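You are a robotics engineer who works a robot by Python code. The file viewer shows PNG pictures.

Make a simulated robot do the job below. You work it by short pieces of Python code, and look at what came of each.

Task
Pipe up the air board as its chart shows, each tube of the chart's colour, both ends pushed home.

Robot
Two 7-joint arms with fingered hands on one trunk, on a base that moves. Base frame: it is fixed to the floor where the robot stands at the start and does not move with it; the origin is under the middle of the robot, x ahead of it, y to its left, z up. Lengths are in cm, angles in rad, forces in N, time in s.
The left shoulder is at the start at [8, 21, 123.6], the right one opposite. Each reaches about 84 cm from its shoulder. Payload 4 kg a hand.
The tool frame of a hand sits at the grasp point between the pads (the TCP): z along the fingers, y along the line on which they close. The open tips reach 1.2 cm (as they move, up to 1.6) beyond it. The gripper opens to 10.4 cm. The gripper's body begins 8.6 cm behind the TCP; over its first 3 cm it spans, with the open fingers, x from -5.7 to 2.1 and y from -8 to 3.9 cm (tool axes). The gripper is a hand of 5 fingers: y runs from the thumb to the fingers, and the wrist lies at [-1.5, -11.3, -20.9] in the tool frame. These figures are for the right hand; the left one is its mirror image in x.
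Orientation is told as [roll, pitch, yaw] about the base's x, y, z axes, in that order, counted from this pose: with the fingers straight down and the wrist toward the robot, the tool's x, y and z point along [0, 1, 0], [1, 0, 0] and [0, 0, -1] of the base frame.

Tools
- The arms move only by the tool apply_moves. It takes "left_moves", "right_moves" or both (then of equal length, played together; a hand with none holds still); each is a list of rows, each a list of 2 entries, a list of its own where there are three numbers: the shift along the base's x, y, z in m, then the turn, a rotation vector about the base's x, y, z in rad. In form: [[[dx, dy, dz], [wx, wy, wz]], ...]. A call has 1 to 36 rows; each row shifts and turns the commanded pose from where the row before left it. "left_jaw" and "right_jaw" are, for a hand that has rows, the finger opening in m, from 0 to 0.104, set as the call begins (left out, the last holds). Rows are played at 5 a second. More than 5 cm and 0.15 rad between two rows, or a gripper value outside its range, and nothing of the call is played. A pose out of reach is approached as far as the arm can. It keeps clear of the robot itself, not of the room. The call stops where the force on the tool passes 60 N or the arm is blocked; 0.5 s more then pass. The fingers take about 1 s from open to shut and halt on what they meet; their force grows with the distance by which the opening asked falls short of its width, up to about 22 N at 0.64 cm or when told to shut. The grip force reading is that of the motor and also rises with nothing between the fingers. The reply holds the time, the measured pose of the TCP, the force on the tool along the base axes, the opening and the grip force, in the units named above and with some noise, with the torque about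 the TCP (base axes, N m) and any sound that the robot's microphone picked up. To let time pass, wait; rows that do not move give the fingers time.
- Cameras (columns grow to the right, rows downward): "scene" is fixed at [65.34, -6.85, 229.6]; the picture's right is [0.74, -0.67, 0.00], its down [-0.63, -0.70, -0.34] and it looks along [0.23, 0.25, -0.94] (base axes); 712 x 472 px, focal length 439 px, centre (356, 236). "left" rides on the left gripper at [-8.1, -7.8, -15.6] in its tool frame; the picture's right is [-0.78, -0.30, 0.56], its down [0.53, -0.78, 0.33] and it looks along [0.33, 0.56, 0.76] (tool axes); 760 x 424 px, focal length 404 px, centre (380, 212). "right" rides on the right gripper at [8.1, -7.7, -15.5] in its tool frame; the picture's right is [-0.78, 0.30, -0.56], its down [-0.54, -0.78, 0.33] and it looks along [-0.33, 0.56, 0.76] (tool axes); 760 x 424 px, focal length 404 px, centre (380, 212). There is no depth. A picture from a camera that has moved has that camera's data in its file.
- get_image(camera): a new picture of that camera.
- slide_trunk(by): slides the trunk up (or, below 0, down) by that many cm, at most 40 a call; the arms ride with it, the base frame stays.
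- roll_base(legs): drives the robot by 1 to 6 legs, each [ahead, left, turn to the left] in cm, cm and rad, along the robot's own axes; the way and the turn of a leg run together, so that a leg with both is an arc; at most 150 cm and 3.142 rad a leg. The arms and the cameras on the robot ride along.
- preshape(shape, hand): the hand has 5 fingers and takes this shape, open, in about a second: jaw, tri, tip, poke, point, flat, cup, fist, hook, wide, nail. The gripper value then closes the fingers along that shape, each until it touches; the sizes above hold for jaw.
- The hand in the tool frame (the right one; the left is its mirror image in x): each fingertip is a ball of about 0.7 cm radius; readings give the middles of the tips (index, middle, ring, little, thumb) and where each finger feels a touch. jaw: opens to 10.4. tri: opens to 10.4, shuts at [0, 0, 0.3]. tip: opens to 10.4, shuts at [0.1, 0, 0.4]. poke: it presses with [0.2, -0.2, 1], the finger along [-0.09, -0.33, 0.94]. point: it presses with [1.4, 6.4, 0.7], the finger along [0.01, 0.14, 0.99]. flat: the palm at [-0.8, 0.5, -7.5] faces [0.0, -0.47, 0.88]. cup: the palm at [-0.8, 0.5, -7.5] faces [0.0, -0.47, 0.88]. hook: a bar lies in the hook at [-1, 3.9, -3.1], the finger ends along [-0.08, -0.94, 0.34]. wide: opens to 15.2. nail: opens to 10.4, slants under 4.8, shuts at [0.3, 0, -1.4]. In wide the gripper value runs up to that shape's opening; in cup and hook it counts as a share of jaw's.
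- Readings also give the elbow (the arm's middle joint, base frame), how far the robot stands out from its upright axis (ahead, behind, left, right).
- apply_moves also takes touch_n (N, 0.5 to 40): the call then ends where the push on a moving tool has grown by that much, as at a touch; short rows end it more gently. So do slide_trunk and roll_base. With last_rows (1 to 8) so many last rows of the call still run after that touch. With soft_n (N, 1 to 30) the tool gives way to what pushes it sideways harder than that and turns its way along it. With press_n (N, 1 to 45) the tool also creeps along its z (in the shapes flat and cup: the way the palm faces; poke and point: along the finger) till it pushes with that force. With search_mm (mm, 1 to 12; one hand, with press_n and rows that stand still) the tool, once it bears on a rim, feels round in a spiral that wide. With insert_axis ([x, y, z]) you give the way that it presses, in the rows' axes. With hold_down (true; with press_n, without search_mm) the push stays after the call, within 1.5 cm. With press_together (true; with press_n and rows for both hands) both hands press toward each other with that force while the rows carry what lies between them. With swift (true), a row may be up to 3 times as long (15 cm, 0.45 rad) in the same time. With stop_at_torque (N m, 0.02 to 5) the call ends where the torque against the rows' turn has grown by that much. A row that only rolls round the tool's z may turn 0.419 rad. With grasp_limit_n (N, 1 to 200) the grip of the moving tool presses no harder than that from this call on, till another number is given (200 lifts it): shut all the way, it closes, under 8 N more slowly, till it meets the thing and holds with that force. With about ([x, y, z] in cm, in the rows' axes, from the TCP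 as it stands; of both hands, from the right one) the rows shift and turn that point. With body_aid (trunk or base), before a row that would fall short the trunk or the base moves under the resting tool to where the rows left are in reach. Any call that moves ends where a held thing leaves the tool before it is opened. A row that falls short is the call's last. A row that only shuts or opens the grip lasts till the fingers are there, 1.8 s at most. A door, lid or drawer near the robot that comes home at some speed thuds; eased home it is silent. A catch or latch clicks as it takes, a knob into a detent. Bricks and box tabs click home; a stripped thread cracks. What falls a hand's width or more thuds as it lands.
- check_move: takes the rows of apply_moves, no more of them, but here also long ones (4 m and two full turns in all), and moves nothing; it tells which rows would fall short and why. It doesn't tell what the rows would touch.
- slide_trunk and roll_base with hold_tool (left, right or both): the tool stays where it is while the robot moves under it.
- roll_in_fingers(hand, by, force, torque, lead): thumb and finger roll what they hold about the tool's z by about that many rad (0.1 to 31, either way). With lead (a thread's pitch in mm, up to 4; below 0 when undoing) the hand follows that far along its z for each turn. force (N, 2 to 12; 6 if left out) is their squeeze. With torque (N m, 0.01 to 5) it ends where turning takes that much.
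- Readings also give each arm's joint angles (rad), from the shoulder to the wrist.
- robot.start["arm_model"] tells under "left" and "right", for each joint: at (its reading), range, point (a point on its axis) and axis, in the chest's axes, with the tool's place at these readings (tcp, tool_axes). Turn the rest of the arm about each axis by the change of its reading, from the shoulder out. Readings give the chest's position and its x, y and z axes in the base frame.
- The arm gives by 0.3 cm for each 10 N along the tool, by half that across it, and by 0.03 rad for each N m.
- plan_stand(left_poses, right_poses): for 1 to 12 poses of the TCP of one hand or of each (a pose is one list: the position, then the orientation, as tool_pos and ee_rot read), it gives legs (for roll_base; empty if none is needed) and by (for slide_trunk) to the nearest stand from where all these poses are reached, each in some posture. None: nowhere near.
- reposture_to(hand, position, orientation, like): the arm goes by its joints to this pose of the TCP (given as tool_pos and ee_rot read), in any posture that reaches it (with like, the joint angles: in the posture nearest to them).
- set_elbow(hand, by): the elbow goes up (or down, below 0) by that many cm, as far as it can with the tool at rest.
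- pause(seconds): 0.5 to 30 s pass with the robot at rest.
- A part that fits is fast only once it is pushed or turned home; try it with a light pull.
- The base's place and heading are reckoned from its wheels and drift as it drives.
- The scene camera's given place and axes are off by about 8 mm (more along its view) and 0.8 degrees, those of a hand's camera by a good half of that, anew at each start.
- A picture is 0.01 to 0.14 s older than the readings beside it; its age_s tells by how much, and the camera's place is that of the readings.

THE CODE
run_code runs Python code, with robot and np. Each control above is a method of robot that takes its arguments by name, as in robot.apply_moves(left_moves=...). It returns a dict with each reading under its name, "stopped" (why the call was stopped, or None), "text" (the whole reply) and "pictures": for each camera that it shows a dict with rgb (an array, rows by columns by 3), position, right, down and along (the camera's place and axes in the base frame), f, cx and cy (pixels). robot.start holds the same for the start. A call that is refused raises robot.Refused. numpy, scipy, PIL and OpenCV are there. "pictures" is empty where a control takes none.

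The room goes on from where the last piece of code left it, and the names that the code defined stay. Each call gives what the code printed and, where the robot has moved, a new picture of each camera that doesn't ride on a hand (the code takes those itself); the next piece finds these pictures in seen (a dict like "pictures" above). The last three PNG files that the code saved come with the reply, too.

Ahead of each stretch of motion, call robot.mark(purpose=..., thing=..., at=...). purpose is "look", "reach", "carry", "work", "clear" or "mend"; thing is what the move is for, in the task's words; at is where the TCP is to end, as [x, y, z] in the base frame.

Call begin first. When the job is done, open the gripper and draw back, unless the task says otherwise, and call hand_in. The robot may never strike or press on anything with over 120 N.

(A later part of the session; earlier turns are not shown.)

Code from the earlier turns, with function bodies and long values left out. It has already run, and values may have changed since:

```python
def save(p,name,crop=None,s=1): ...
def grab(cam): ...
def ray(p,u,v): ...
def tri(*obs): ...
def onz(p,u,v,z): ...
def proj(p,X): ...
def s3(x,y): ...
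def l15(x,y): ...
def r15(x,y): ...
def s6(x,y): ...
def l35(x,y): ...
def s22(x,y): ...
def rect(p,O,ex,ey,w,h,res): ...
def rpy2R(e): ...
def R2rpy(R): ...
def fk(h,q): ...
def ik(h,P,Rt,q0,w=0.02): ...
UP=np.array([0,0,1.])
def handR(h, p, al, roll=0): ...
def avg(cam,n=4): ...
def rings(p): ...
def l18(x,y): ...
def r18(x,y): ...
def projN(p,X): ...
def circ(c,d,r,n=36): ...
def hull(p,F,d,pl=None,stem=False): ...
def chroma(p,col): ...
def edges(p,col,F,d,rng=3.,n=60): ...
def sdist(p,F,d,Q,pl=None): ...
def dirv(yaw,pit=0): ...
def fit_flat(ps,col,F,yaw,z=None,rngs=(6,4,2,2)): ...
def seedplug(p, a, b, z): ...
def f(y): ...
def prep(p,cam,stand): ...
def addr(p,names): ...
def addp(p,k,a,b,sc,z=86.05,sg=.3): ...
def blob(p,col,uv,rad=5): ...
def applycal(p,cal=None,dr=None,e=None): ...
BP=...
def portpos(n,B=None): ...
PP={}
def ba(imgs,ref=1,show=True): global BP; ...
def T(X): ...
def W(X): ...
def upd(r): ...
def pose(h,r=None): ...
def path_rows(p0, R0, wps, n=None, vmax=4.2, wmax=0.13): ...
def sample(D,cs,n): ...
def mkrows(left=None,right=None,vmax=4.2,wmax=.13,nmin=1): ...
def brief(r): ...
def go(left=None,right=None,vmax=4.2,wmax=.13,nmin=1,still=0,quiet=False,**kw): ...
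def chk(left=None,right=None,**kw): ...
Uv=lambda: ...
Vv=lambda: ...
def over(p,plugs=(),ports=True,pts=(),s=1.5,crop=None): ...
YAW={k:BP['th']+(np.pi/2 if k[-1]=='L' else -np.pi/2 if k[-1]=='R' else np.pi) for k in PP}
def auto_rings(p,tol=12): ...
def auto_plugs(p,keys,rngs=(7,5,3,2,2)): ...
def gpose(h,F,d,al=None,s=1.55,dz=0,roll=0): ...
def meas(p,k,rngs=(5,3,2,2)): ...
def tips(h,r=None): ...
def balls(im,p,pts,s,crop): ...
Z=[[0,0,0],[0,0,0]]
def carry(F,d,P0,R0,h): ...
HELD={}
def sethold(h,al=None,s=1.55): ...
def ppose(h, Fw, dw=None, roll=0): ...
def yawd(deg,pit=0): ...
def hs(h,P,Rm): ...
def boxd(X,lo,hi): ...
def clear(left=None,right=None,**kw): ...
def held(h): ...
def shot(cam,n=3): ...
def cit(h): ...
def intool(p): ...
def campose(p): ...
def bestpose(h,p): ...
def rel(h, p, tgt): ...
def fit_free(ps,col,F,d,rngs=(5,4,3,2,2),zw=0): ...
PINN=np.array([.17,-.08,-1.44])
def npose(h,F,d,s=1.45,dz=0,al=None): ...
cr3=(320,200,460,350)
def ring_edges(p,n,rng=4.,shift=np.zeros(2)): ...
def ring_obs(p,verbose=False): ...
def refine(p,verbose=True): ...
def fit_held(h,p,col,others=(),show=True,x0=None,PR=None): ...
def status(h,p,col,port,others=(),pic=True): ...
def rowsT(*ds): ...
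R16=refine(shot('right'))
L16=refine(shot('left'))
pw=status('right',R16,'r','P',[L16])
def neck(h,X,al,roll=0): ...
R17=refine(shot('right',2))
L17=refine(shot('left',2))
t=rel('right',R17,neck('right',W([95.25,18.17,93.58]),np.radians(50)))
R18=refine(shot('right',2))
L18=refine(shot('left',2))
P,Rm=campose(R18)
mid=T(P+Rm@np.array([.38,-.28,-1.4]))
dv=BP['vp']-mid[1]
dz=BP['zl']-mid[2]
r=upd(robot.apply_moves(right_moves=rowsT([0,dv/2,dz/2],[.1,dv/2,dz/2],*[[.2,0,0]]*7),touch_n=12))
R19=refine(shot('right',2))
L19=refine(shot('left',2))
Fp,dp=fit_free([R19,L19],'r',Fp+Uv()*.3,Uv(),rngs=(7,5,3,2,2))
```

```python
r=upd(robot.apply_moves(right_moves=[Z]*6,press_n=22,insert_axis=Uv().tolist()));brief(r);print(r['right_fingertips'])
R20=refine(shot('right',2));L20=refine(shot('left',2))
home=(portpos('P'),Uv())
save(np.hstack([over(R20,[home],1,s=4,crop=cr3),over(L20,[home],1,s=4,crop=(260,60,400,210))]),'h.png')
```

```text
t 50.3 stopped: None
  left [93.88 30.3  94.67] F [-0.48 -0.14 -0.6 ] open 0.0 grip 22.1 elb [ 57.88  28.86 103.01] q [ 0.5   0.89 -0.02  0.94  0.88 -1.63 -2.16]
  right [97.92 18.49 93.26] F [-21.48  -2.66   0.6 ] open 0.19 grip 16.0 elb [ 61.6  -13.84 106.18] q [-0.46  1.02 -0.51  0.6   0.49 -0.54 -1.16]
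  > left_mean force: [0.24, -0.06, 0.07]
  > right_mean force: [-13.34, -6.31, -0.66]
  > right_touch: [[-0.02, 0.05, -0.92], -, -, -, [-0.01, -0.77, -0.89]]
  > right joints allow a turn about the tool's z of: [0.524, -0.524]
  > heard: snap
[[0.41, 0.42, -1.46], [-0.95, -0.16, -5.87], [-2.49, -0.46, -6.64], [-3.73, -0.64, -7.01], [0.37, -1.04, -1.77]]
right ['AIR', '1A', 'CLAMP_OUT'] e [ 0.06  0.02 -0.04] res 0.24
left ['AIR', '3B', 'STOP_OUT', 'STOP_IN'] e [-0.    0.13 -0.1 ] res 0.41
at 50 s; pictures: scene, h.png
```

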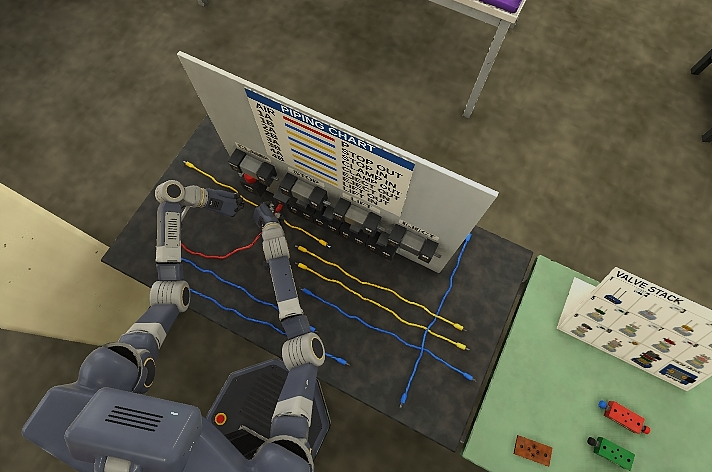

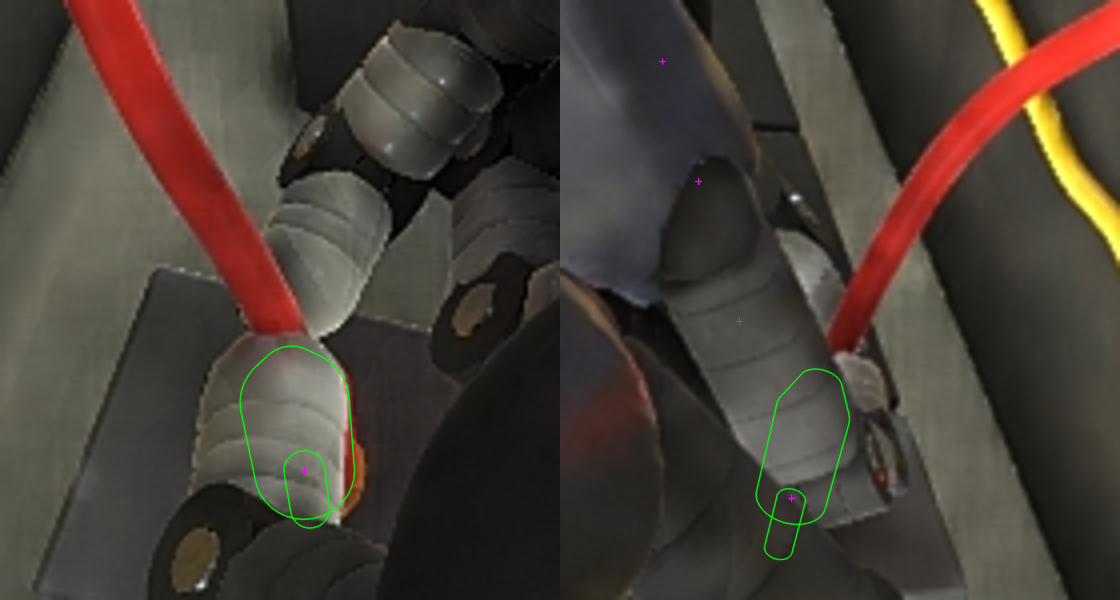

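```python
P,Rm=campose(R16)
for n,o in dict(thumbIP=[(R16,320+230/5,200+722/5),(L16,260+235/5,60+322/5)],indexDIP=[(R16,320+405/5,200+132/5),(L16,260+348/5,60+628/5)]).items():
    X,e=tri(*o);print(n,Rm.T@(X-P),e)
robot.mark(purpose='work',thing='red tube in P, light pull',at=(pose('right')[0]-Uv()*.8).tolist())
r=upd(robot.apply_moves(right_moves=rowsT([-.5,0,0],[-.4,0,0],[-.3,0,0],[-.15,0,0],[0,0,0],[0,0,0])));brief(r);print(r['right_fingertips'])
R21=refine(shot('right',2));L21=refine(shot('left',2))
save(np.hstack([over(R21,[home],1,s=4,crop=cr3),over(L21,[home],1,s=4,crop=(260,60,400,210))]),'h.png')
save(over(L21,[],0,s=1.2),'l.png')
```

```text
thumbIP [ 1.01 -3.52 -2.3 ] [0.013912424781998034, 0.013912424781999477]
indexDIP [ 0.88  2.62 -1.71] [0.07488936486292123, 0.07488936486289749]
t 52.0 stopped: None
  left [93.87 30.33 94.71] F [ 0.04 -0.76 -0.4 ] open 0.0 grip 21.6 elb [ 57.85  28.68 103.04] q [ 0.5   0.88 -0.02  0.95  0.88 -1.63 -2.15]
  right [97.61 18.39 93.28] F [-2.25  0.84 -0.5 ] open 0.01 grip 9.8 elb [ 61.15 -14.32 105.66] q [-0.45  0.99 -0.51  0.67  0.44 -0.56 -1.12]
  > left_mean force: [-0.06, 0.08, 0.14]
  > right_mean force: [-2.05, -0.97, 0.05]
  > right joints allow a turn about the tool's z of: [0.524, -0.698]
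[[0.45, 0.43, -1.2], [-0.95, -0.16, -5.87], [-2.49, -0.46, -6.64], [-3.73, -0.64, -7.01], [0.32, -1.05, -1.49]]
right ['AIR', '1A', 'CLAMP_OUT'] e [ 0.01  0.05 -0.06] res 0.16
left ['AIR', 'STOP_OUT', 'STOP_IN'] e [-0.04  0.11 -0.09] res 0.11
at 52 s; pictures: scene, h.png, l.png
```

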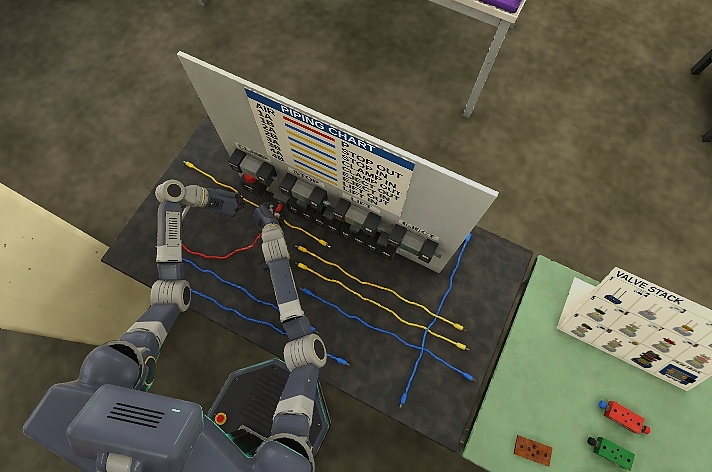

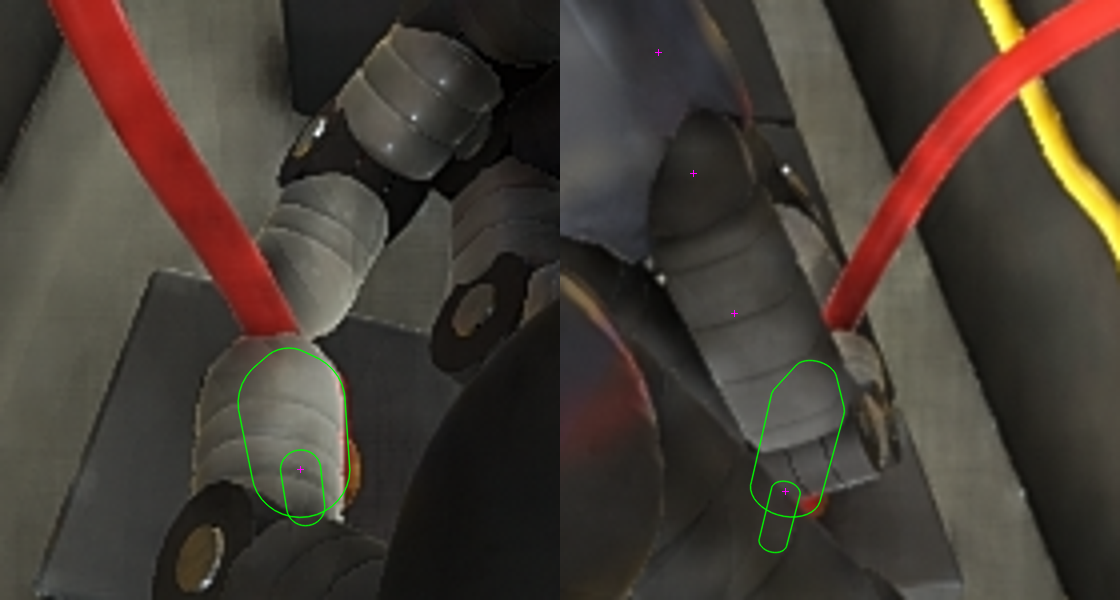

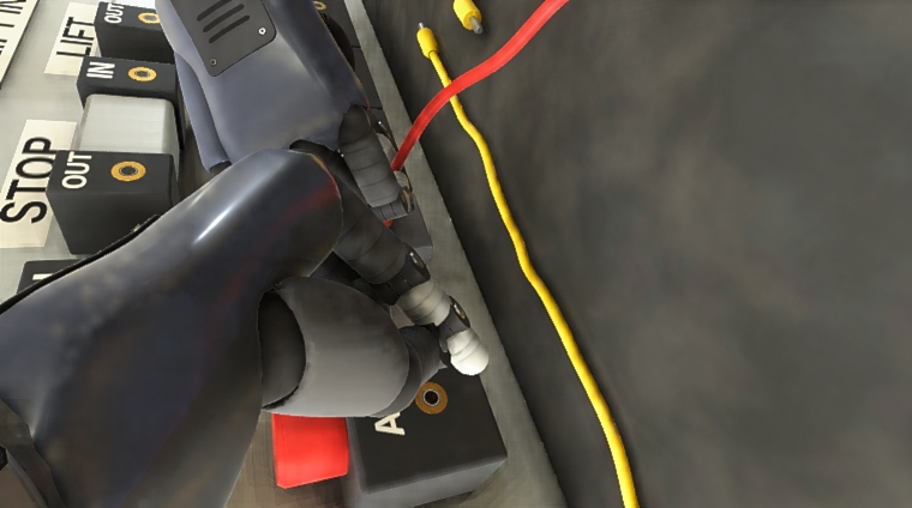

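```python
r=upd(robot.apply_moves(right_moves=rowsT([-.3,0,0],[-.2,0,0],[0,0,0],[0,0,0])));brief(r)
R21=refine(shot('right',2));L21=refine(shot('left',2))
save(np.hstack([over(R21,[home],1,s=4,crop=cr3),over(L21,[home],1,s=4,crop=(260,60,400,210))]),'h.png')
```

```text
t 53.3 stopped: None
  left [93.91 30.33 94.68] F [ 0.05 -0.44  0.7 ] open 0.0 grip 21.1 elb [ 57.85  28.68 103.04] q [ 0.5   0.88 -0.02  0.96  0.88 -1.63 -2.15]
  right [97.34 18.29 93.35] F [ 4.54  0.44 -0.4 ] open 0.01 grip 15.8 elb [ 61.01 -14.42 105.22] q [-0.44  0.98 -0.51  0.7   0.42 -0.57 -1.1 ]
  > left_mean force: [-0.11, -0.03, 0.19]
  > right_mean force: [3.39, 1.84, -0.18]
  > right joints allow a turn about the tool's z of: [0.524, -0.698]
right ['AIR', '1A', 'CLAMP_OUT'] e [-0.04  0.   -0.1 ] res 0.27
left ['AIR', 'STOP_OUT', 'STOP_IN', 'LIFT_OUT'] e [-0.03  0.12 -0.1 ] res 0.47
at 53 s; pictures: scene, h.png
```

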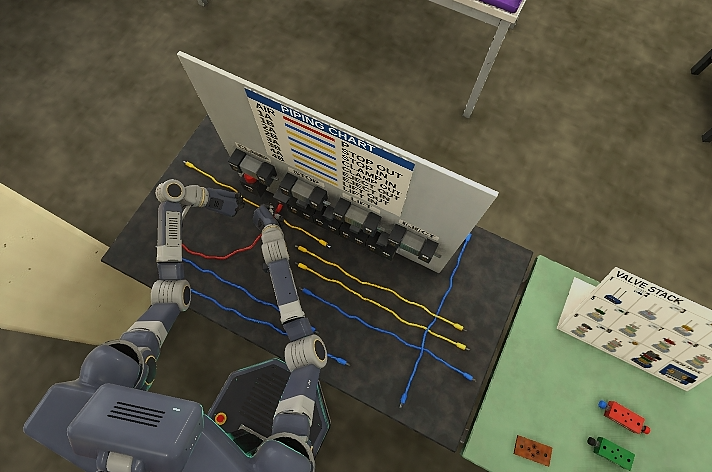

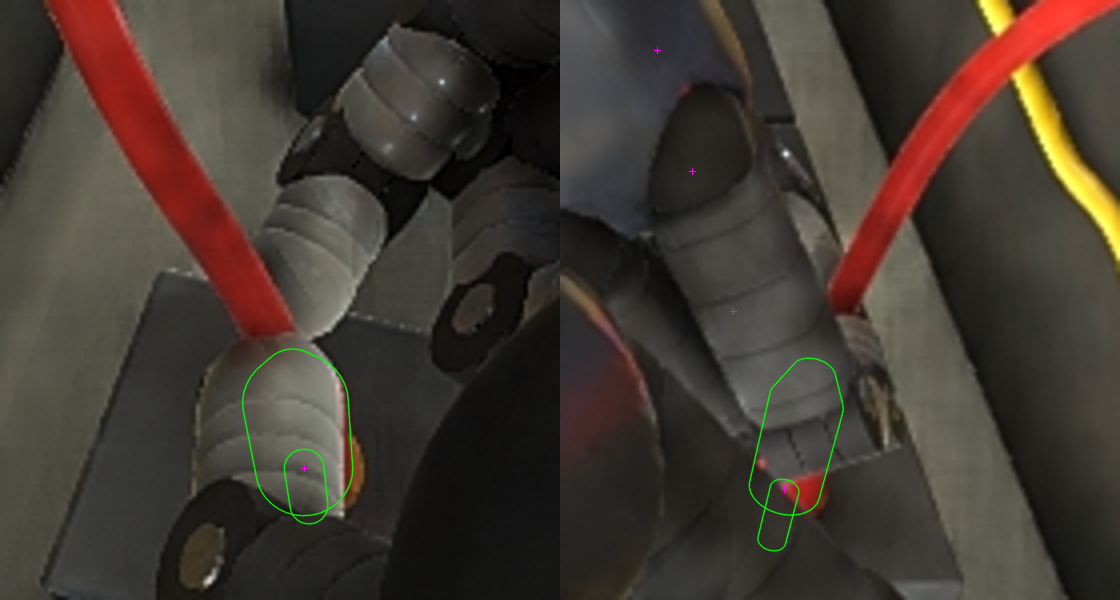

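```python
AL=np.radians(50)
robot.mark(purpose='clear',thing='red tube',at=W([82,-30,104]).tolist())
r=upd(robot.apply_moves(right_moves=rowsT([.15,0,0]),right_jaw=.022))
P0,R0_=pose('right');P1,R1_=pose('left')
wr=[(P0+UP*4-Uv()*2,R0_),(W([88,2,103]),handR('right',Uv(),AL)),(W([82,-30,104]),handR('right',yawd(-10),AL))]
wl=[(P1+UP*2-Uv()*4+Vv()*3,R1_),(W([79,52,96]),handR('left',yawd(65),AL))]
o=clear(wl,wr);assert o[:,0].min()>1
r=go(wl,wr,left_jaw=.03)
r=upd(robot.preshape(shape='nail',hand='left'))
L22=shot('left');S22=shot('scene',3)
save(over(L22,[],0,s=1.2),'l.png');save(S22,'s.png',(120,140,380,360),4)
```

```text
15 rows; min hand-hand 3.9, board 2.7, table 7.8; max sep 82.4
t 58.0 stopped: None
  left [79.02 51.96 96.11] F [ 0.12 -0.26  0.5 ] open 3.02 grip 0.0 elb [46.47 23.48 94.84] q [ 0.67  0.37  0.17  1.7   0.41 -1.14 -1.6 ]
  right [ 82.18 -30.02 103.81] F [-0.08  0.35  0.5 ] open 2.28 grip 0.0 elb [ 47.39 -30.93  95.58] q [ 0.65  0.43 -0.16  1.95  0.94 -1.63 -1.75]
  > left joints allow a turn about the tool's z of: [2.443, -0.873]
  > right joints allow a turn about the tool's z of: [1.396, -3.84]
at 61 s; pictures: scene, l.png, s.png
```

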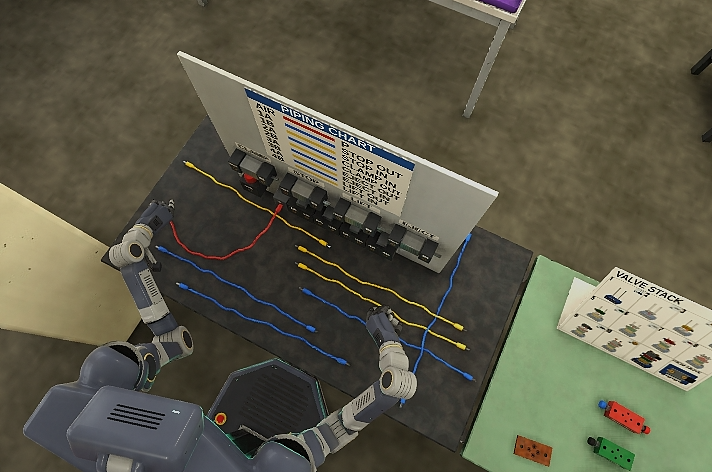

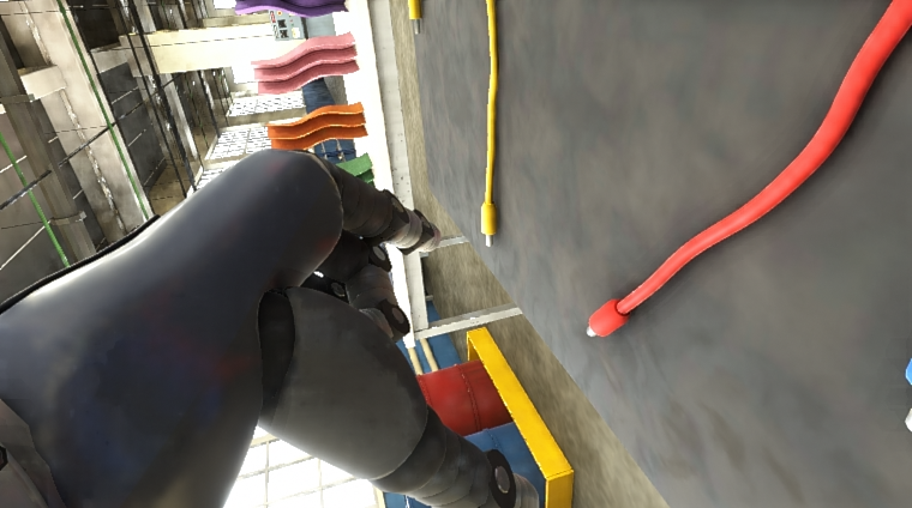

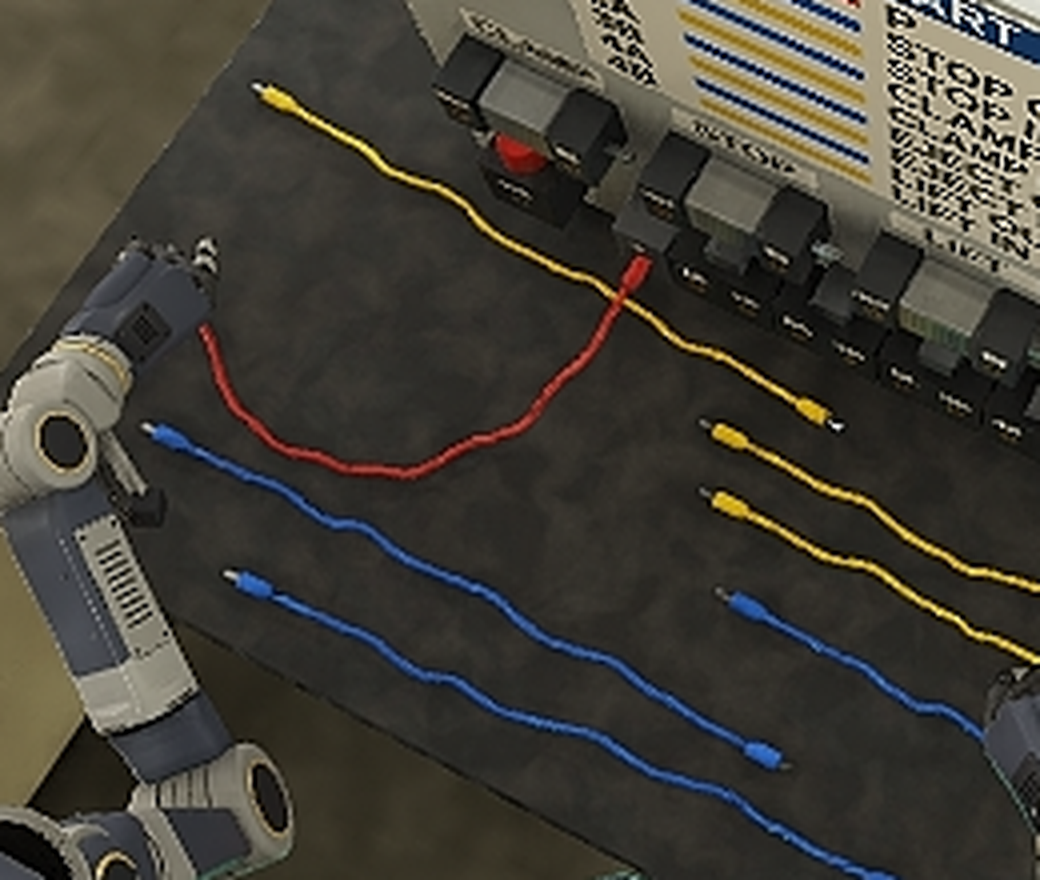

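```python
print(T(onz(L22,415/1.2,17/1.2,BP['zt'])),T(L22['position']))
def findplug(p,k,a,b,sc=1.):
    F,yaw=seedplug(p,np.array(a)/sc,np.array(b)/sc,BP['zt']);PP[k]=F-1.2*dirv(yaw);YAW[k]=yaw;F,d=meas(p,k,rngs=(7,5,3,2,2));PP[k]=F-1.2*d;YAW[k]=np.arctan2(d[1],d[0]);return F,d
FL,dL=findplug(L22,'rL_2',(599,326),(622,308),1.2)
Fy,dy=meas(L22,'y0L')
save(np.hstack([over(L22,[],0,s=8,crop=(310,0,390,60)),over(L22,[(FL,dL)],0,s=8,crop=(470,235,550,295))]),'l.png')
```

```text
[121.77  42.86  86.82] [65.06 40.   99.88]
rL_2 [82.83 56.09 86.82] yaw 53.9 55 0.29
y0L [100.47  58.02  86.82] yaw 118.7 46 0.98
at 61 s; pictures: l.png
```

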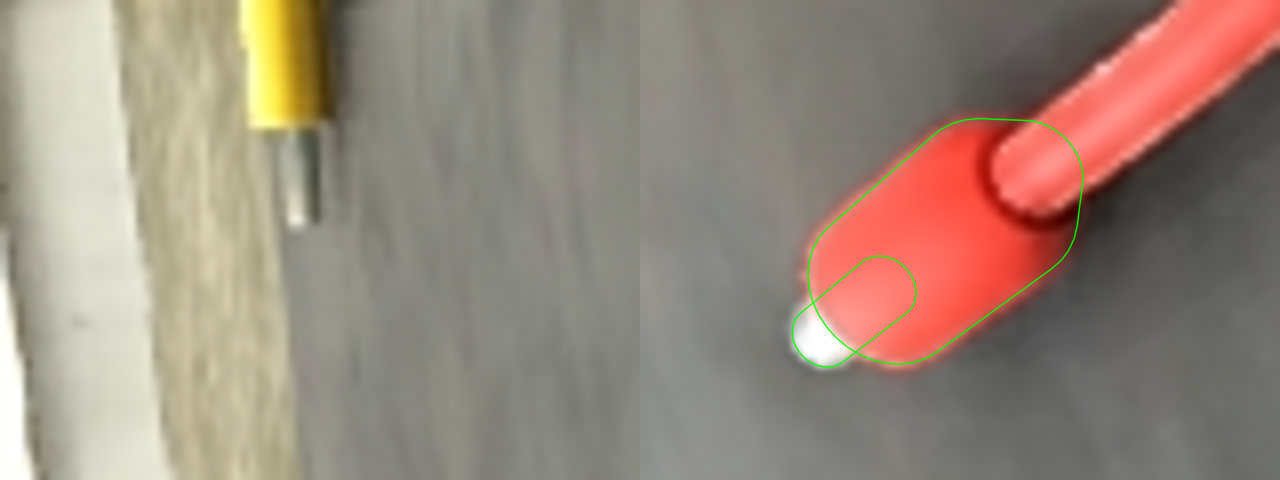

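```python
Y3=onz(L22,415/1.2,17/1.2,BP['zt'])
def sgn(h): return 1 if h=='right' else -1
def crop_own(h): return (300,170,470,360) if h=='right' else (290,170,460,360)
def pregrasp(h,F,d,k,via=(),other=None,jaw=.026,dz=2.0,s=1.5,thing='tube',al=None):
    t=npose(h,F,d,s=s,dz=dz,al=al);w=list(via)+[t];oh='left' if h=='right' else 'right';kw={h:w}
    if other: kw[oh]=other
    o=clear(**kw);assert o[:,0].min()>.5 and o[:,1].min()>0 and o[:,2].min()>0
    robot.mark(purpose='reach',thing=thing,at=npose(h,F,d,s=s,al=al)[0].tolist())
    r=go(**kw,**{h+'_jaw':jaw},nmin=3)
    p=refine(shot(h));PP[k]=F-1.2*d;YAW[k]=np.arctan2(d[1],d[0]);F,d=meas(p,k,rngs=(8,6,4,2,2));PP[k]=F-1.2*d;YAW[k]=np.arctan2(d[1],d[0])
    return p,F,d
def grasp(h,p,F,d,s=1.5,dz=.2,n=6,al=None):
    al=AL if al is None else al
    t=rel(h,p,npose(h,F,d,s=s,dz=dz,al=al));go(**{h:[t]},vmax=1.2,nmin=3,quiet=True)
    r=upd(robot.apply_moves(**{h+'_moves':[Z,Z],h+'_jaw':0},grasp_limit_n=n));brief(r);print(r[h+'_fingertips'])
    c0=np.array([.3*sgn(h),-.08,-1.32]);dt=handR(h,Uv(),al).T@Uv();HELD[h]=dict(al=al,s=s,c0=c0,F=c0+s*dt,d=dt)
    return r
p,FL,dL=pregrasp('left',FL,dL,'rL_2',thing='red tube')
save(over(p,[(FL,dL)],0,s=3,crop=(290,170,520,380)),'l.png')
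```

```text
3 rows; min hand-hand 65.3, board 16.7, table 2.5; max sep 88.2
t 62.2 stopped: None
  left [83.52 56.63 87.89] F [ 0.19 -0.07  0.2 ] open 4.03 grip 0.0 elb [48.55 27.23 96.87] q [ 0.78  0.52  0.18  1.19  0.72 -1.01 -2.08]
  right [ 82.21 -29.98 103.81] F [ 0.19 -0.07  0.4 ] open 2.28 grip 0.1 elb [ 47.36 -30.77  95.56] q [ 0.66  0.43 -0.16  1.95  0.94 -1.63 -1.75]
  > left joints allow a turn about the tool's z of: [3.491, -6.283]
left no rings
rL_2 [82.93 56.3  86.82] yaw 53.6 46 0.17
at 63 s; pictures: scene, l.png
```

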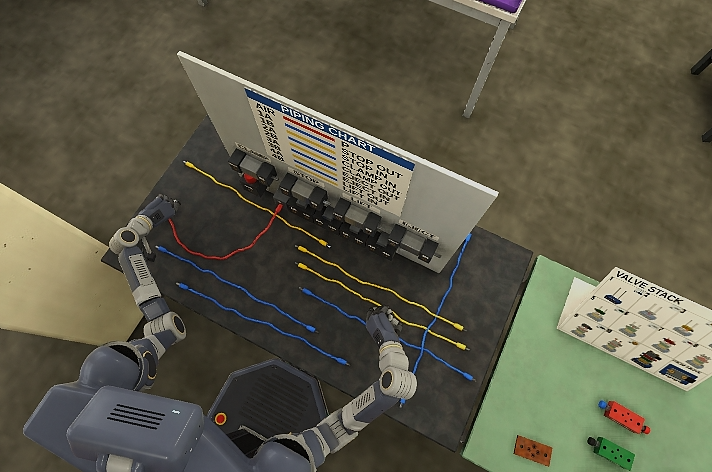

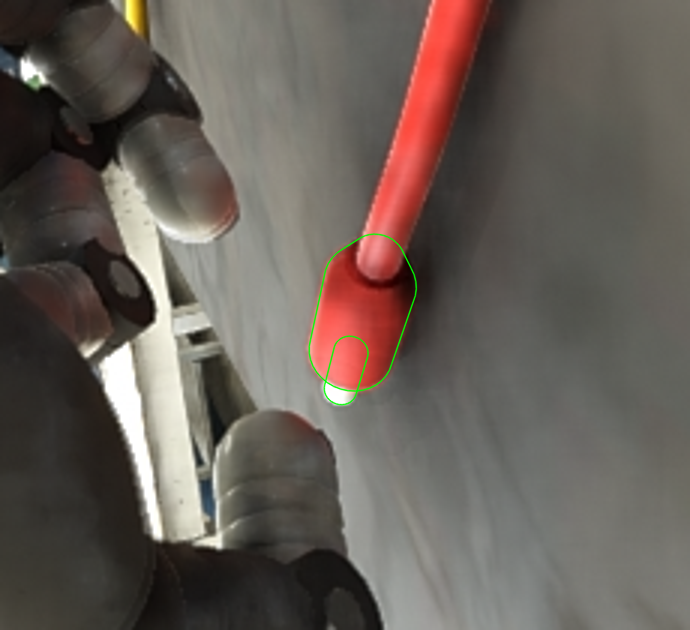

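```python
r=grasp('left',p,FL,dL)
assert 'left_touch' in r['text'] and r['left_opening']<1.3
P0,R0_=pose('left')
robot.mark(purpose='carry',thing='red tube',at=(portpos('AIR')-Uv()*4).tolist())
w=[(P0+UP*3,R0_),ppose('left',W([88,45,94]),yawd(35,-3)),ppose('left',W([92,34,94.3]),yawd(10,-6)),ppose('left',portpos('AIR')-Uv()*3.6,yawd(0,-8))]
clear(left=w)
r=go(left=w,vmax=3,wmax=.1);print(r['left_fingertips'])
p=refine(shot('left'))
pw=status('left',p,'r','AIR')
save(over(p,[pw],1,s=4,crop=crop_own('left')),'l.png')
```

```text
t 65.4 stopped: None
  left [83.48 56.96 86.29] F [ 0.38 -0.99  0.8 ] open 0.75 grip 6.4 elb [48.46 27.28 96.69] q [ 0.79  0.52  0.18  1.14  0.74 -0.98 -2.13]
  right [ 82.17 -30.01 103.81] F [-0.02  0.22 -0.4 ] open 2.28 grip 0.1 elb [ 47.36 -30.77  95.56] q [ 0.66  0.43 -0.16  1.95  0.94 -1.63 -1.75]
  > left_mean force: [-0.28, -0.08, 0.35]
  > left_touch: [[-0.22, 0.57, -1.01], -, -, -, [-0.27, -0.82, -1.1]]
  > right_mean force: [0.09, 0.04, -0.22]
  > left joints allow a turn about the tool's z of: [3.491, -1.047]
[[-0.39, 1.06, -1.28], [0.92, -0.43, -5.34], [2.45, -0.72, -6.05], [3.6, -0.86, -6.71], [-0.37, -1.39, -1.44]]
11 rows; min hand-hand 52.5, board 2.6, table 2.4; max sep 88.4
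t 68.8 stopped: stopped in row 14 (left hand): the held thing left the tool; the commanded pose is now the measured one
  left [95.43 30.64 93.43] F [-0.18  0.39 -0.2 ] open 0.0 grip 4.3 elb [ 56.64  28.41 101.55] q [ 0.52  0.82 -0.05  0.97  0.94 -1.49 -2.23]
  right [ 82.13 -30.02 103.82] F [-0.22  0.83 -0.5 ] open 2.28 grip 0.0 elb [ 47.36 -30.77  95.56] q [ 0.66  0.43 -0.16  1.95  0.94 -1.64 -1.75]
  > left joints allow a turn about the tool's z of: [1.92, -1.745]
  > heard: thud
  > stopped in row 14 (left hand): the held thing left the tool; the commanded pose is now the measured one
[[-0.45, 0.49, -1.35], [0.81, -0.37, -4.63], [2.48, -0.66, -5.5], [3.58, -0.82, -6.22], [-0.19, -0.68, -1.53]]
left ['AIR', '1A', '1B', '2A', '2B', 'STOP_OUT', 'STOP_IN'] e [0.02 0.13 0.02] res 0.16
left pitch 0.0 yaw 0.0 up 0.00 lat 0.00 s 1.50 [0] res 0.00
 tip-port [-2.94  0.66 -0.28] dir yaw 0.9 pitch -7.7
at 69 s; pictures: scene, l.png
```

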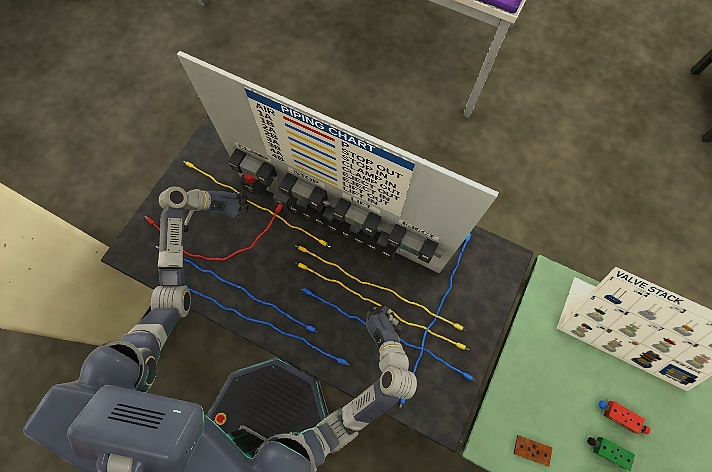

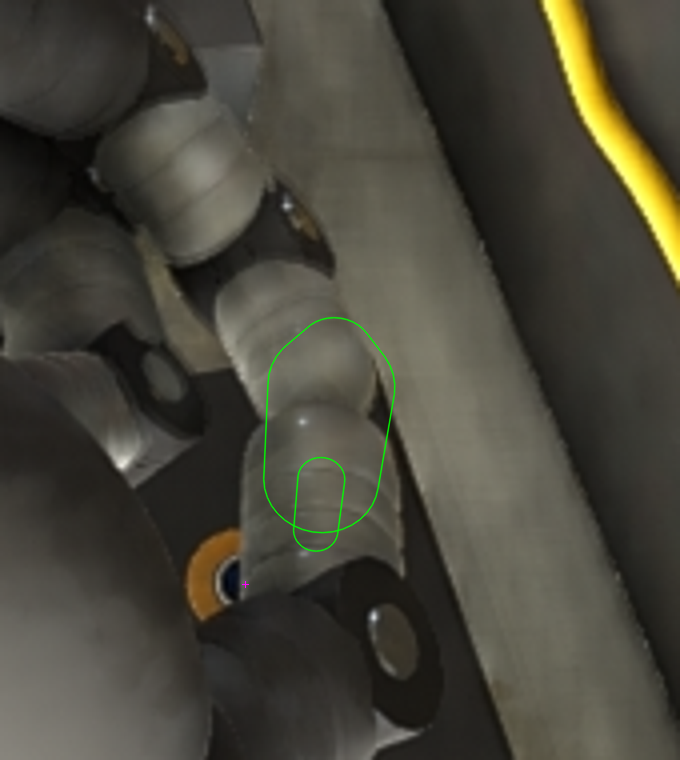

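```python
S23=shot('scene',4)
def scene_plug(S,col,uv,yaw):
    c=blob(S,col,uv,4);X=onz(S,*c,BP['zt']);return X
X=scene_plug(S23,'r',(149,219),0);print(T(X))
d=yawd(75);F=X+1.3*d
def tpose(h,F,d,s=3.7,dz=0,al=None,roll=0):
    Rm=handR(h,d,AL if al is None else al,roll);return (F-d*s+UP*dz-Rm@np.array([.05*sgn(h),0,.33]),Rm)
P1,R1_=pose('left')
w=[(P1+UP*2-Uv()*5+Vv()*4,R1_),tpose('left',F,d,dz=5)]
clear(left=w)
robot.mark(purpose='mend',thing='red tube',at=tpose('left',F,d)[0].tolist())
r=go(left=w,left_jaw=.05)
r=upd(robot.preshape(shape='tip',hand='left'))
p=shot('left')
save(over(p,[(F,d)],0,s=1.2),'l.png');save(S23,'s.png',(120,180,300,300),4)
```

```text
[76.4  58.16 86.82]
14 rows; min hand-hand 53.6, board 4.5, table 6.6; max sep 86.7
t 72.4 stopped: None
  left [75.78 55.6  92.04] F [ 0.15 -0.16  0.5 ] open 4.96 grip 0.0 elb [43.92 22.2  94.35] q [ 0.72  0.29  0.17  1.65  0.34 -0.97 -1.54]
  right [ 82.18 -30.02 103.8 ] F [-0.08 -0.5   0.7 ] open 2.28 grip 0.1 elb [ 47.39 -30.79  95.73] q [ 0.65  0.43 -0.16  1.95  0.94 -1.63 -1.75]
  > left joints allow a turn about the tool's z of: [3.665, -0.698]
at 74 s; pictures: scene, l.png, s.png
```

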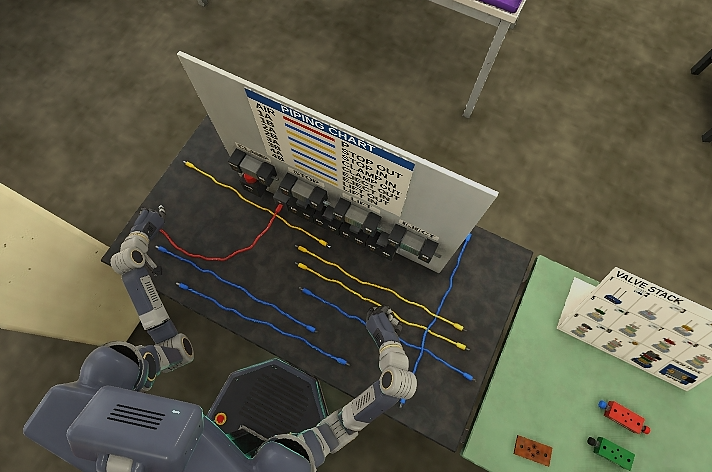

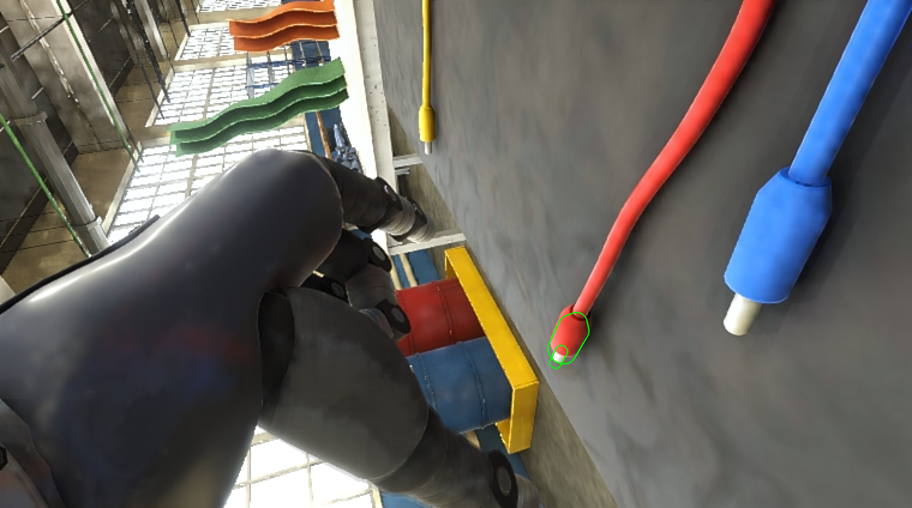

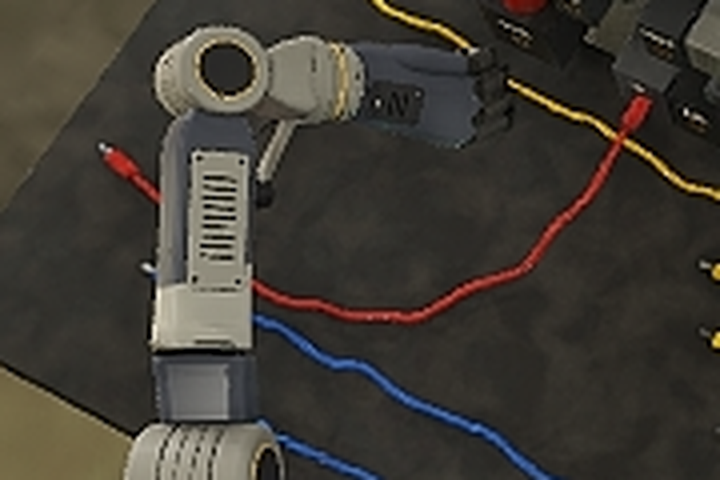

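```python
PP['rL_3']=F-1.2*d;YAW['rL_3']=np.arctan2(d[1],d[0]);F,d=meas(p,'rL_3',rngs=(8,6,4,2,2))
robot.mark(purpose='mend',thing='red tube',at=tpose('left',F,d)[0].tolist())
r=go(left=[rel('left',p,tpose('left',F,d,dz=1.5)),rel('left',p,tpose('left',F,d,dz=.2))],vmax=1.2,left_jaw=.018)
p1=shot('left',2)
r=upd(robot.apply_moves(left_moves=[Z,Z],left_jaw=0,grasp_limit_n=12));brief(r);print(r['left_fingertips'])
p2=shot('left',2)
save(np.hstack([over(p1,[(F,d)],0,s=3.5,crop=crop_own('left')),over(p2,[(F,d)],0,s=3.5,crop=crop_own('left'))]),'l.png')
```

```text
rL_3 [76.35 57.65 86.82] yaw 76.2 49 0.09
t 76.1 stopped: None
  left [75.62 55.18 87.19] F [-0.41  0.05 -0.1 ] open 2.2 grip 6.0 elb [42.45 20.93 93.78] q [ 0.7   0.22  0.17  1.56  0.36 -0.81 -1.55]
  right [ 82.18 -30.03 103.8 ] F [-0.81  0.41  0.7 ] open 2.28 grip 0.1 elb [ 47.39 -30.79  95.73] q [ 0.65  0.43 -0.16  1.95  0.94 -1.63 -1.75]
  > left joints allow a turn about the tool's z of: [3.665, -0.524]
t 77.7 stopped: None
  left [75.71 54.94 87.32] F [-0.08 -1.36  1.5 ] open 0.01 grip 6.9 elb [42.39 20.79 93.82] q [ 0.7   0.22  0.17  1.56  0.35 -0.81 -1.55]
  right [ 82.18 -30.05 103.78] F [-0.14 -0.37  0.3 ] open 2.28 grip 0.0 elb [ 47.31 -30.47  95.42] q [ 0.65  0.43 -0.16  1.95  0.94 -1.63 -1.75]
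  > left_mean force: [-0.02, 0.01, 0.96]
  > right_mean force: [-0.03, 0.01, -0.11]
  > left joints allow a turn about the tool's z of: [3.665, -0.524]
[[-0.29, 0.28, 0.39], [0.85, -0.35, -5.06], [2.54, -0.67, -6.03], [3.59, -0.82, -6.65], [0.27, -0.46, 0.27]]
at 78 s; pictures: scene, l.png
```

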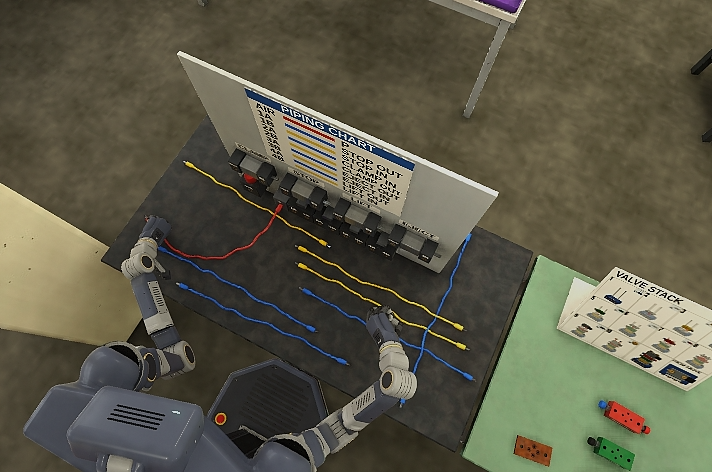

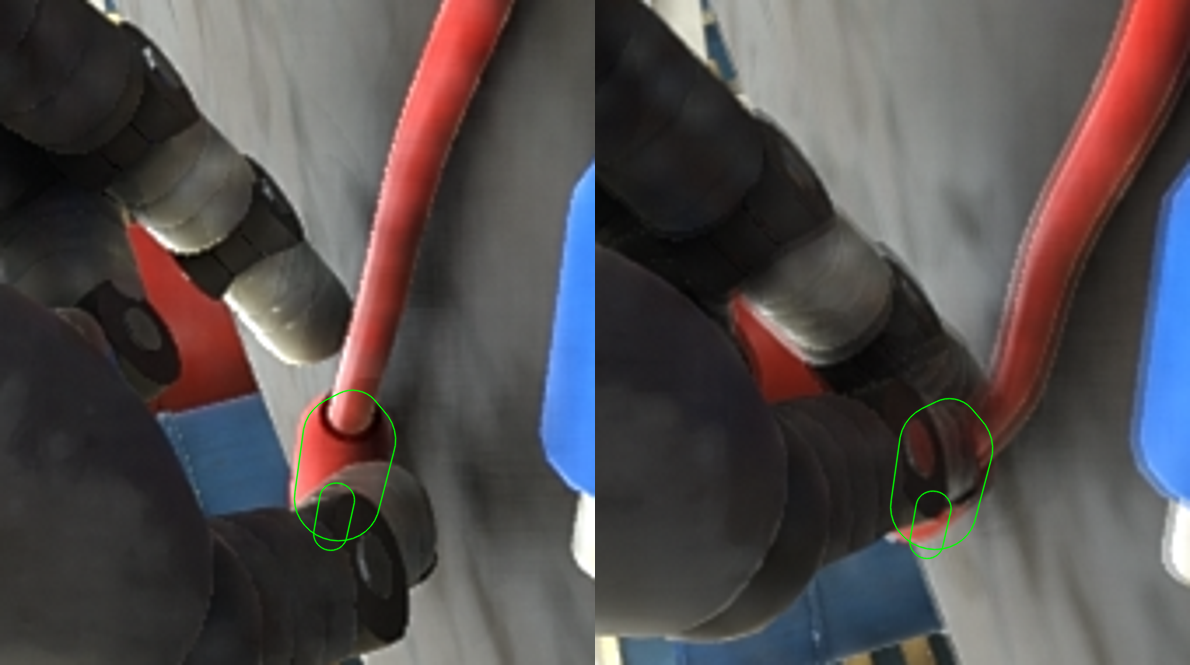

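```python
p2=shot('left',2);q=shot('right',2);S=shot('scene',3)
c=proj(q,F).astype(int);print(c)
save(np.hstack([over(p2,[],0,s=3.5,crop=crop_own('left')),over(q,[],0,s=9.5,crop=(c[0]-35,max(0,c[1]-35),c[0]+35,max(0,c[1]-35)+70)),over(S,[],0,s=9.5,crop=(120,190,190,260))]),'l.png')
```

```text
[ 440 -365]
at 82 s; pictures: l.png
```

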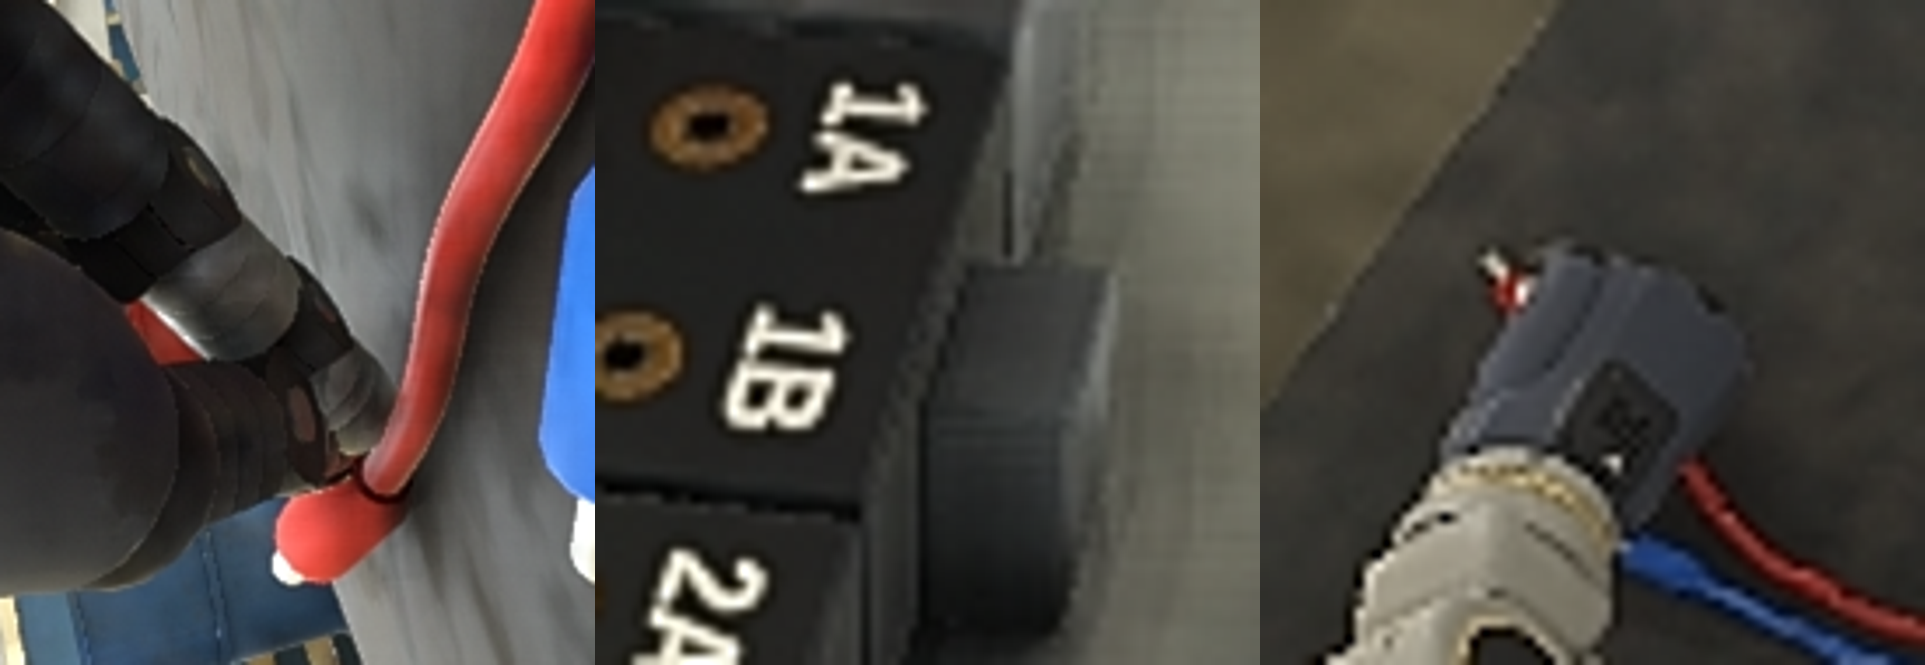

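```python
P0,R0_=pose('left')
robot.mark(purpose='mend',thing='red tube',at=P0.tolist())
r=upd(robot.preshape(shape='nail',hand='left'))
r=upd(robot.apply_moves(left_moves=[Z],left_jaw=.02));brief(r);print(r['left_fingertips'])
p=shot('left',2);F,d=meas(p,'rL_3',rngs=(10,8,6,4,2,2))
save(over(p,[(F,d)],0,s=3.5,crop=(290,170,490,380)),'l.png')
```

```text
t 85.8 stopped: None
  left [75.71 54.98 87.28] F [ 0.49 -0.4   0.  ] open 2.06 grip 0.1 elb [42.3  20.87 93.76] q [ 0.7   0.22  0.17  1.56  0.36 -0.81 -1.55]
  right [ 82.18 -30.03 103.8 ] F [-0.19  0.07 -0.7 ] open 2.28 grip 0.0 elb [ 47.39 -30.79  95.75] q [ 0.65  0.43 -0.16  1.95  0.94 -1.63 -1.75]
  > left_mean force: [0.0, 0.12, 0.1]
  > right_mean force: [0.15, 0.05, 0.03]
  > left joints allow a turn about the tool's z of: [3.665, -0.524]
[[-0.27, 1.73, -1.42], [0.92, -0.3, -4.69], [2.6, -0.74, -5.56], [3.58, -0.83, -6.22], [-0.19, -1.83, -1.45]]
rL_3 [80.05 62.68 86.82] yaw 62.3 21 0.27
at 86 s; pictures: scene, l.png
```

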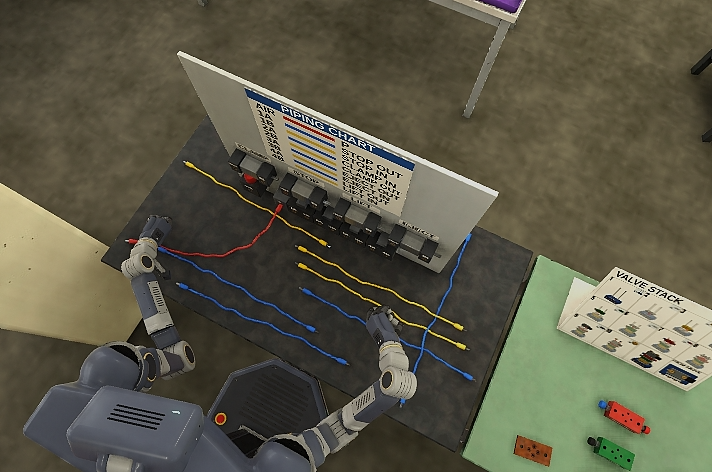

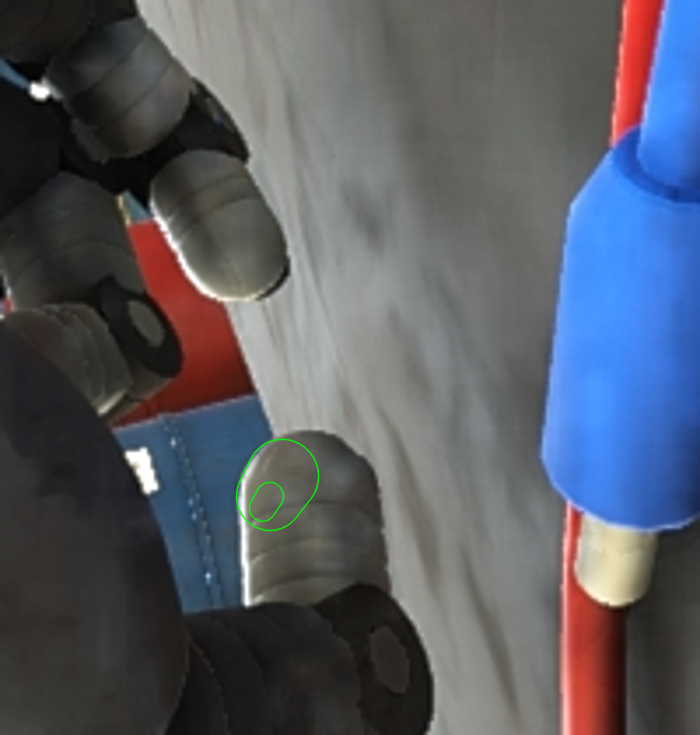

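```python
S=shot('scene',3);p=shot('left',2)
X=scene_plug(S,'r',(131,241),0);print(T(X))
save(over(p,[],0,s=1.2),'l.png');save(S,'s.png',(100,190,260,300),5)
```

```text
[67.52 59.1  86.82]
at 86 s; pictures: l.png, s.png
```

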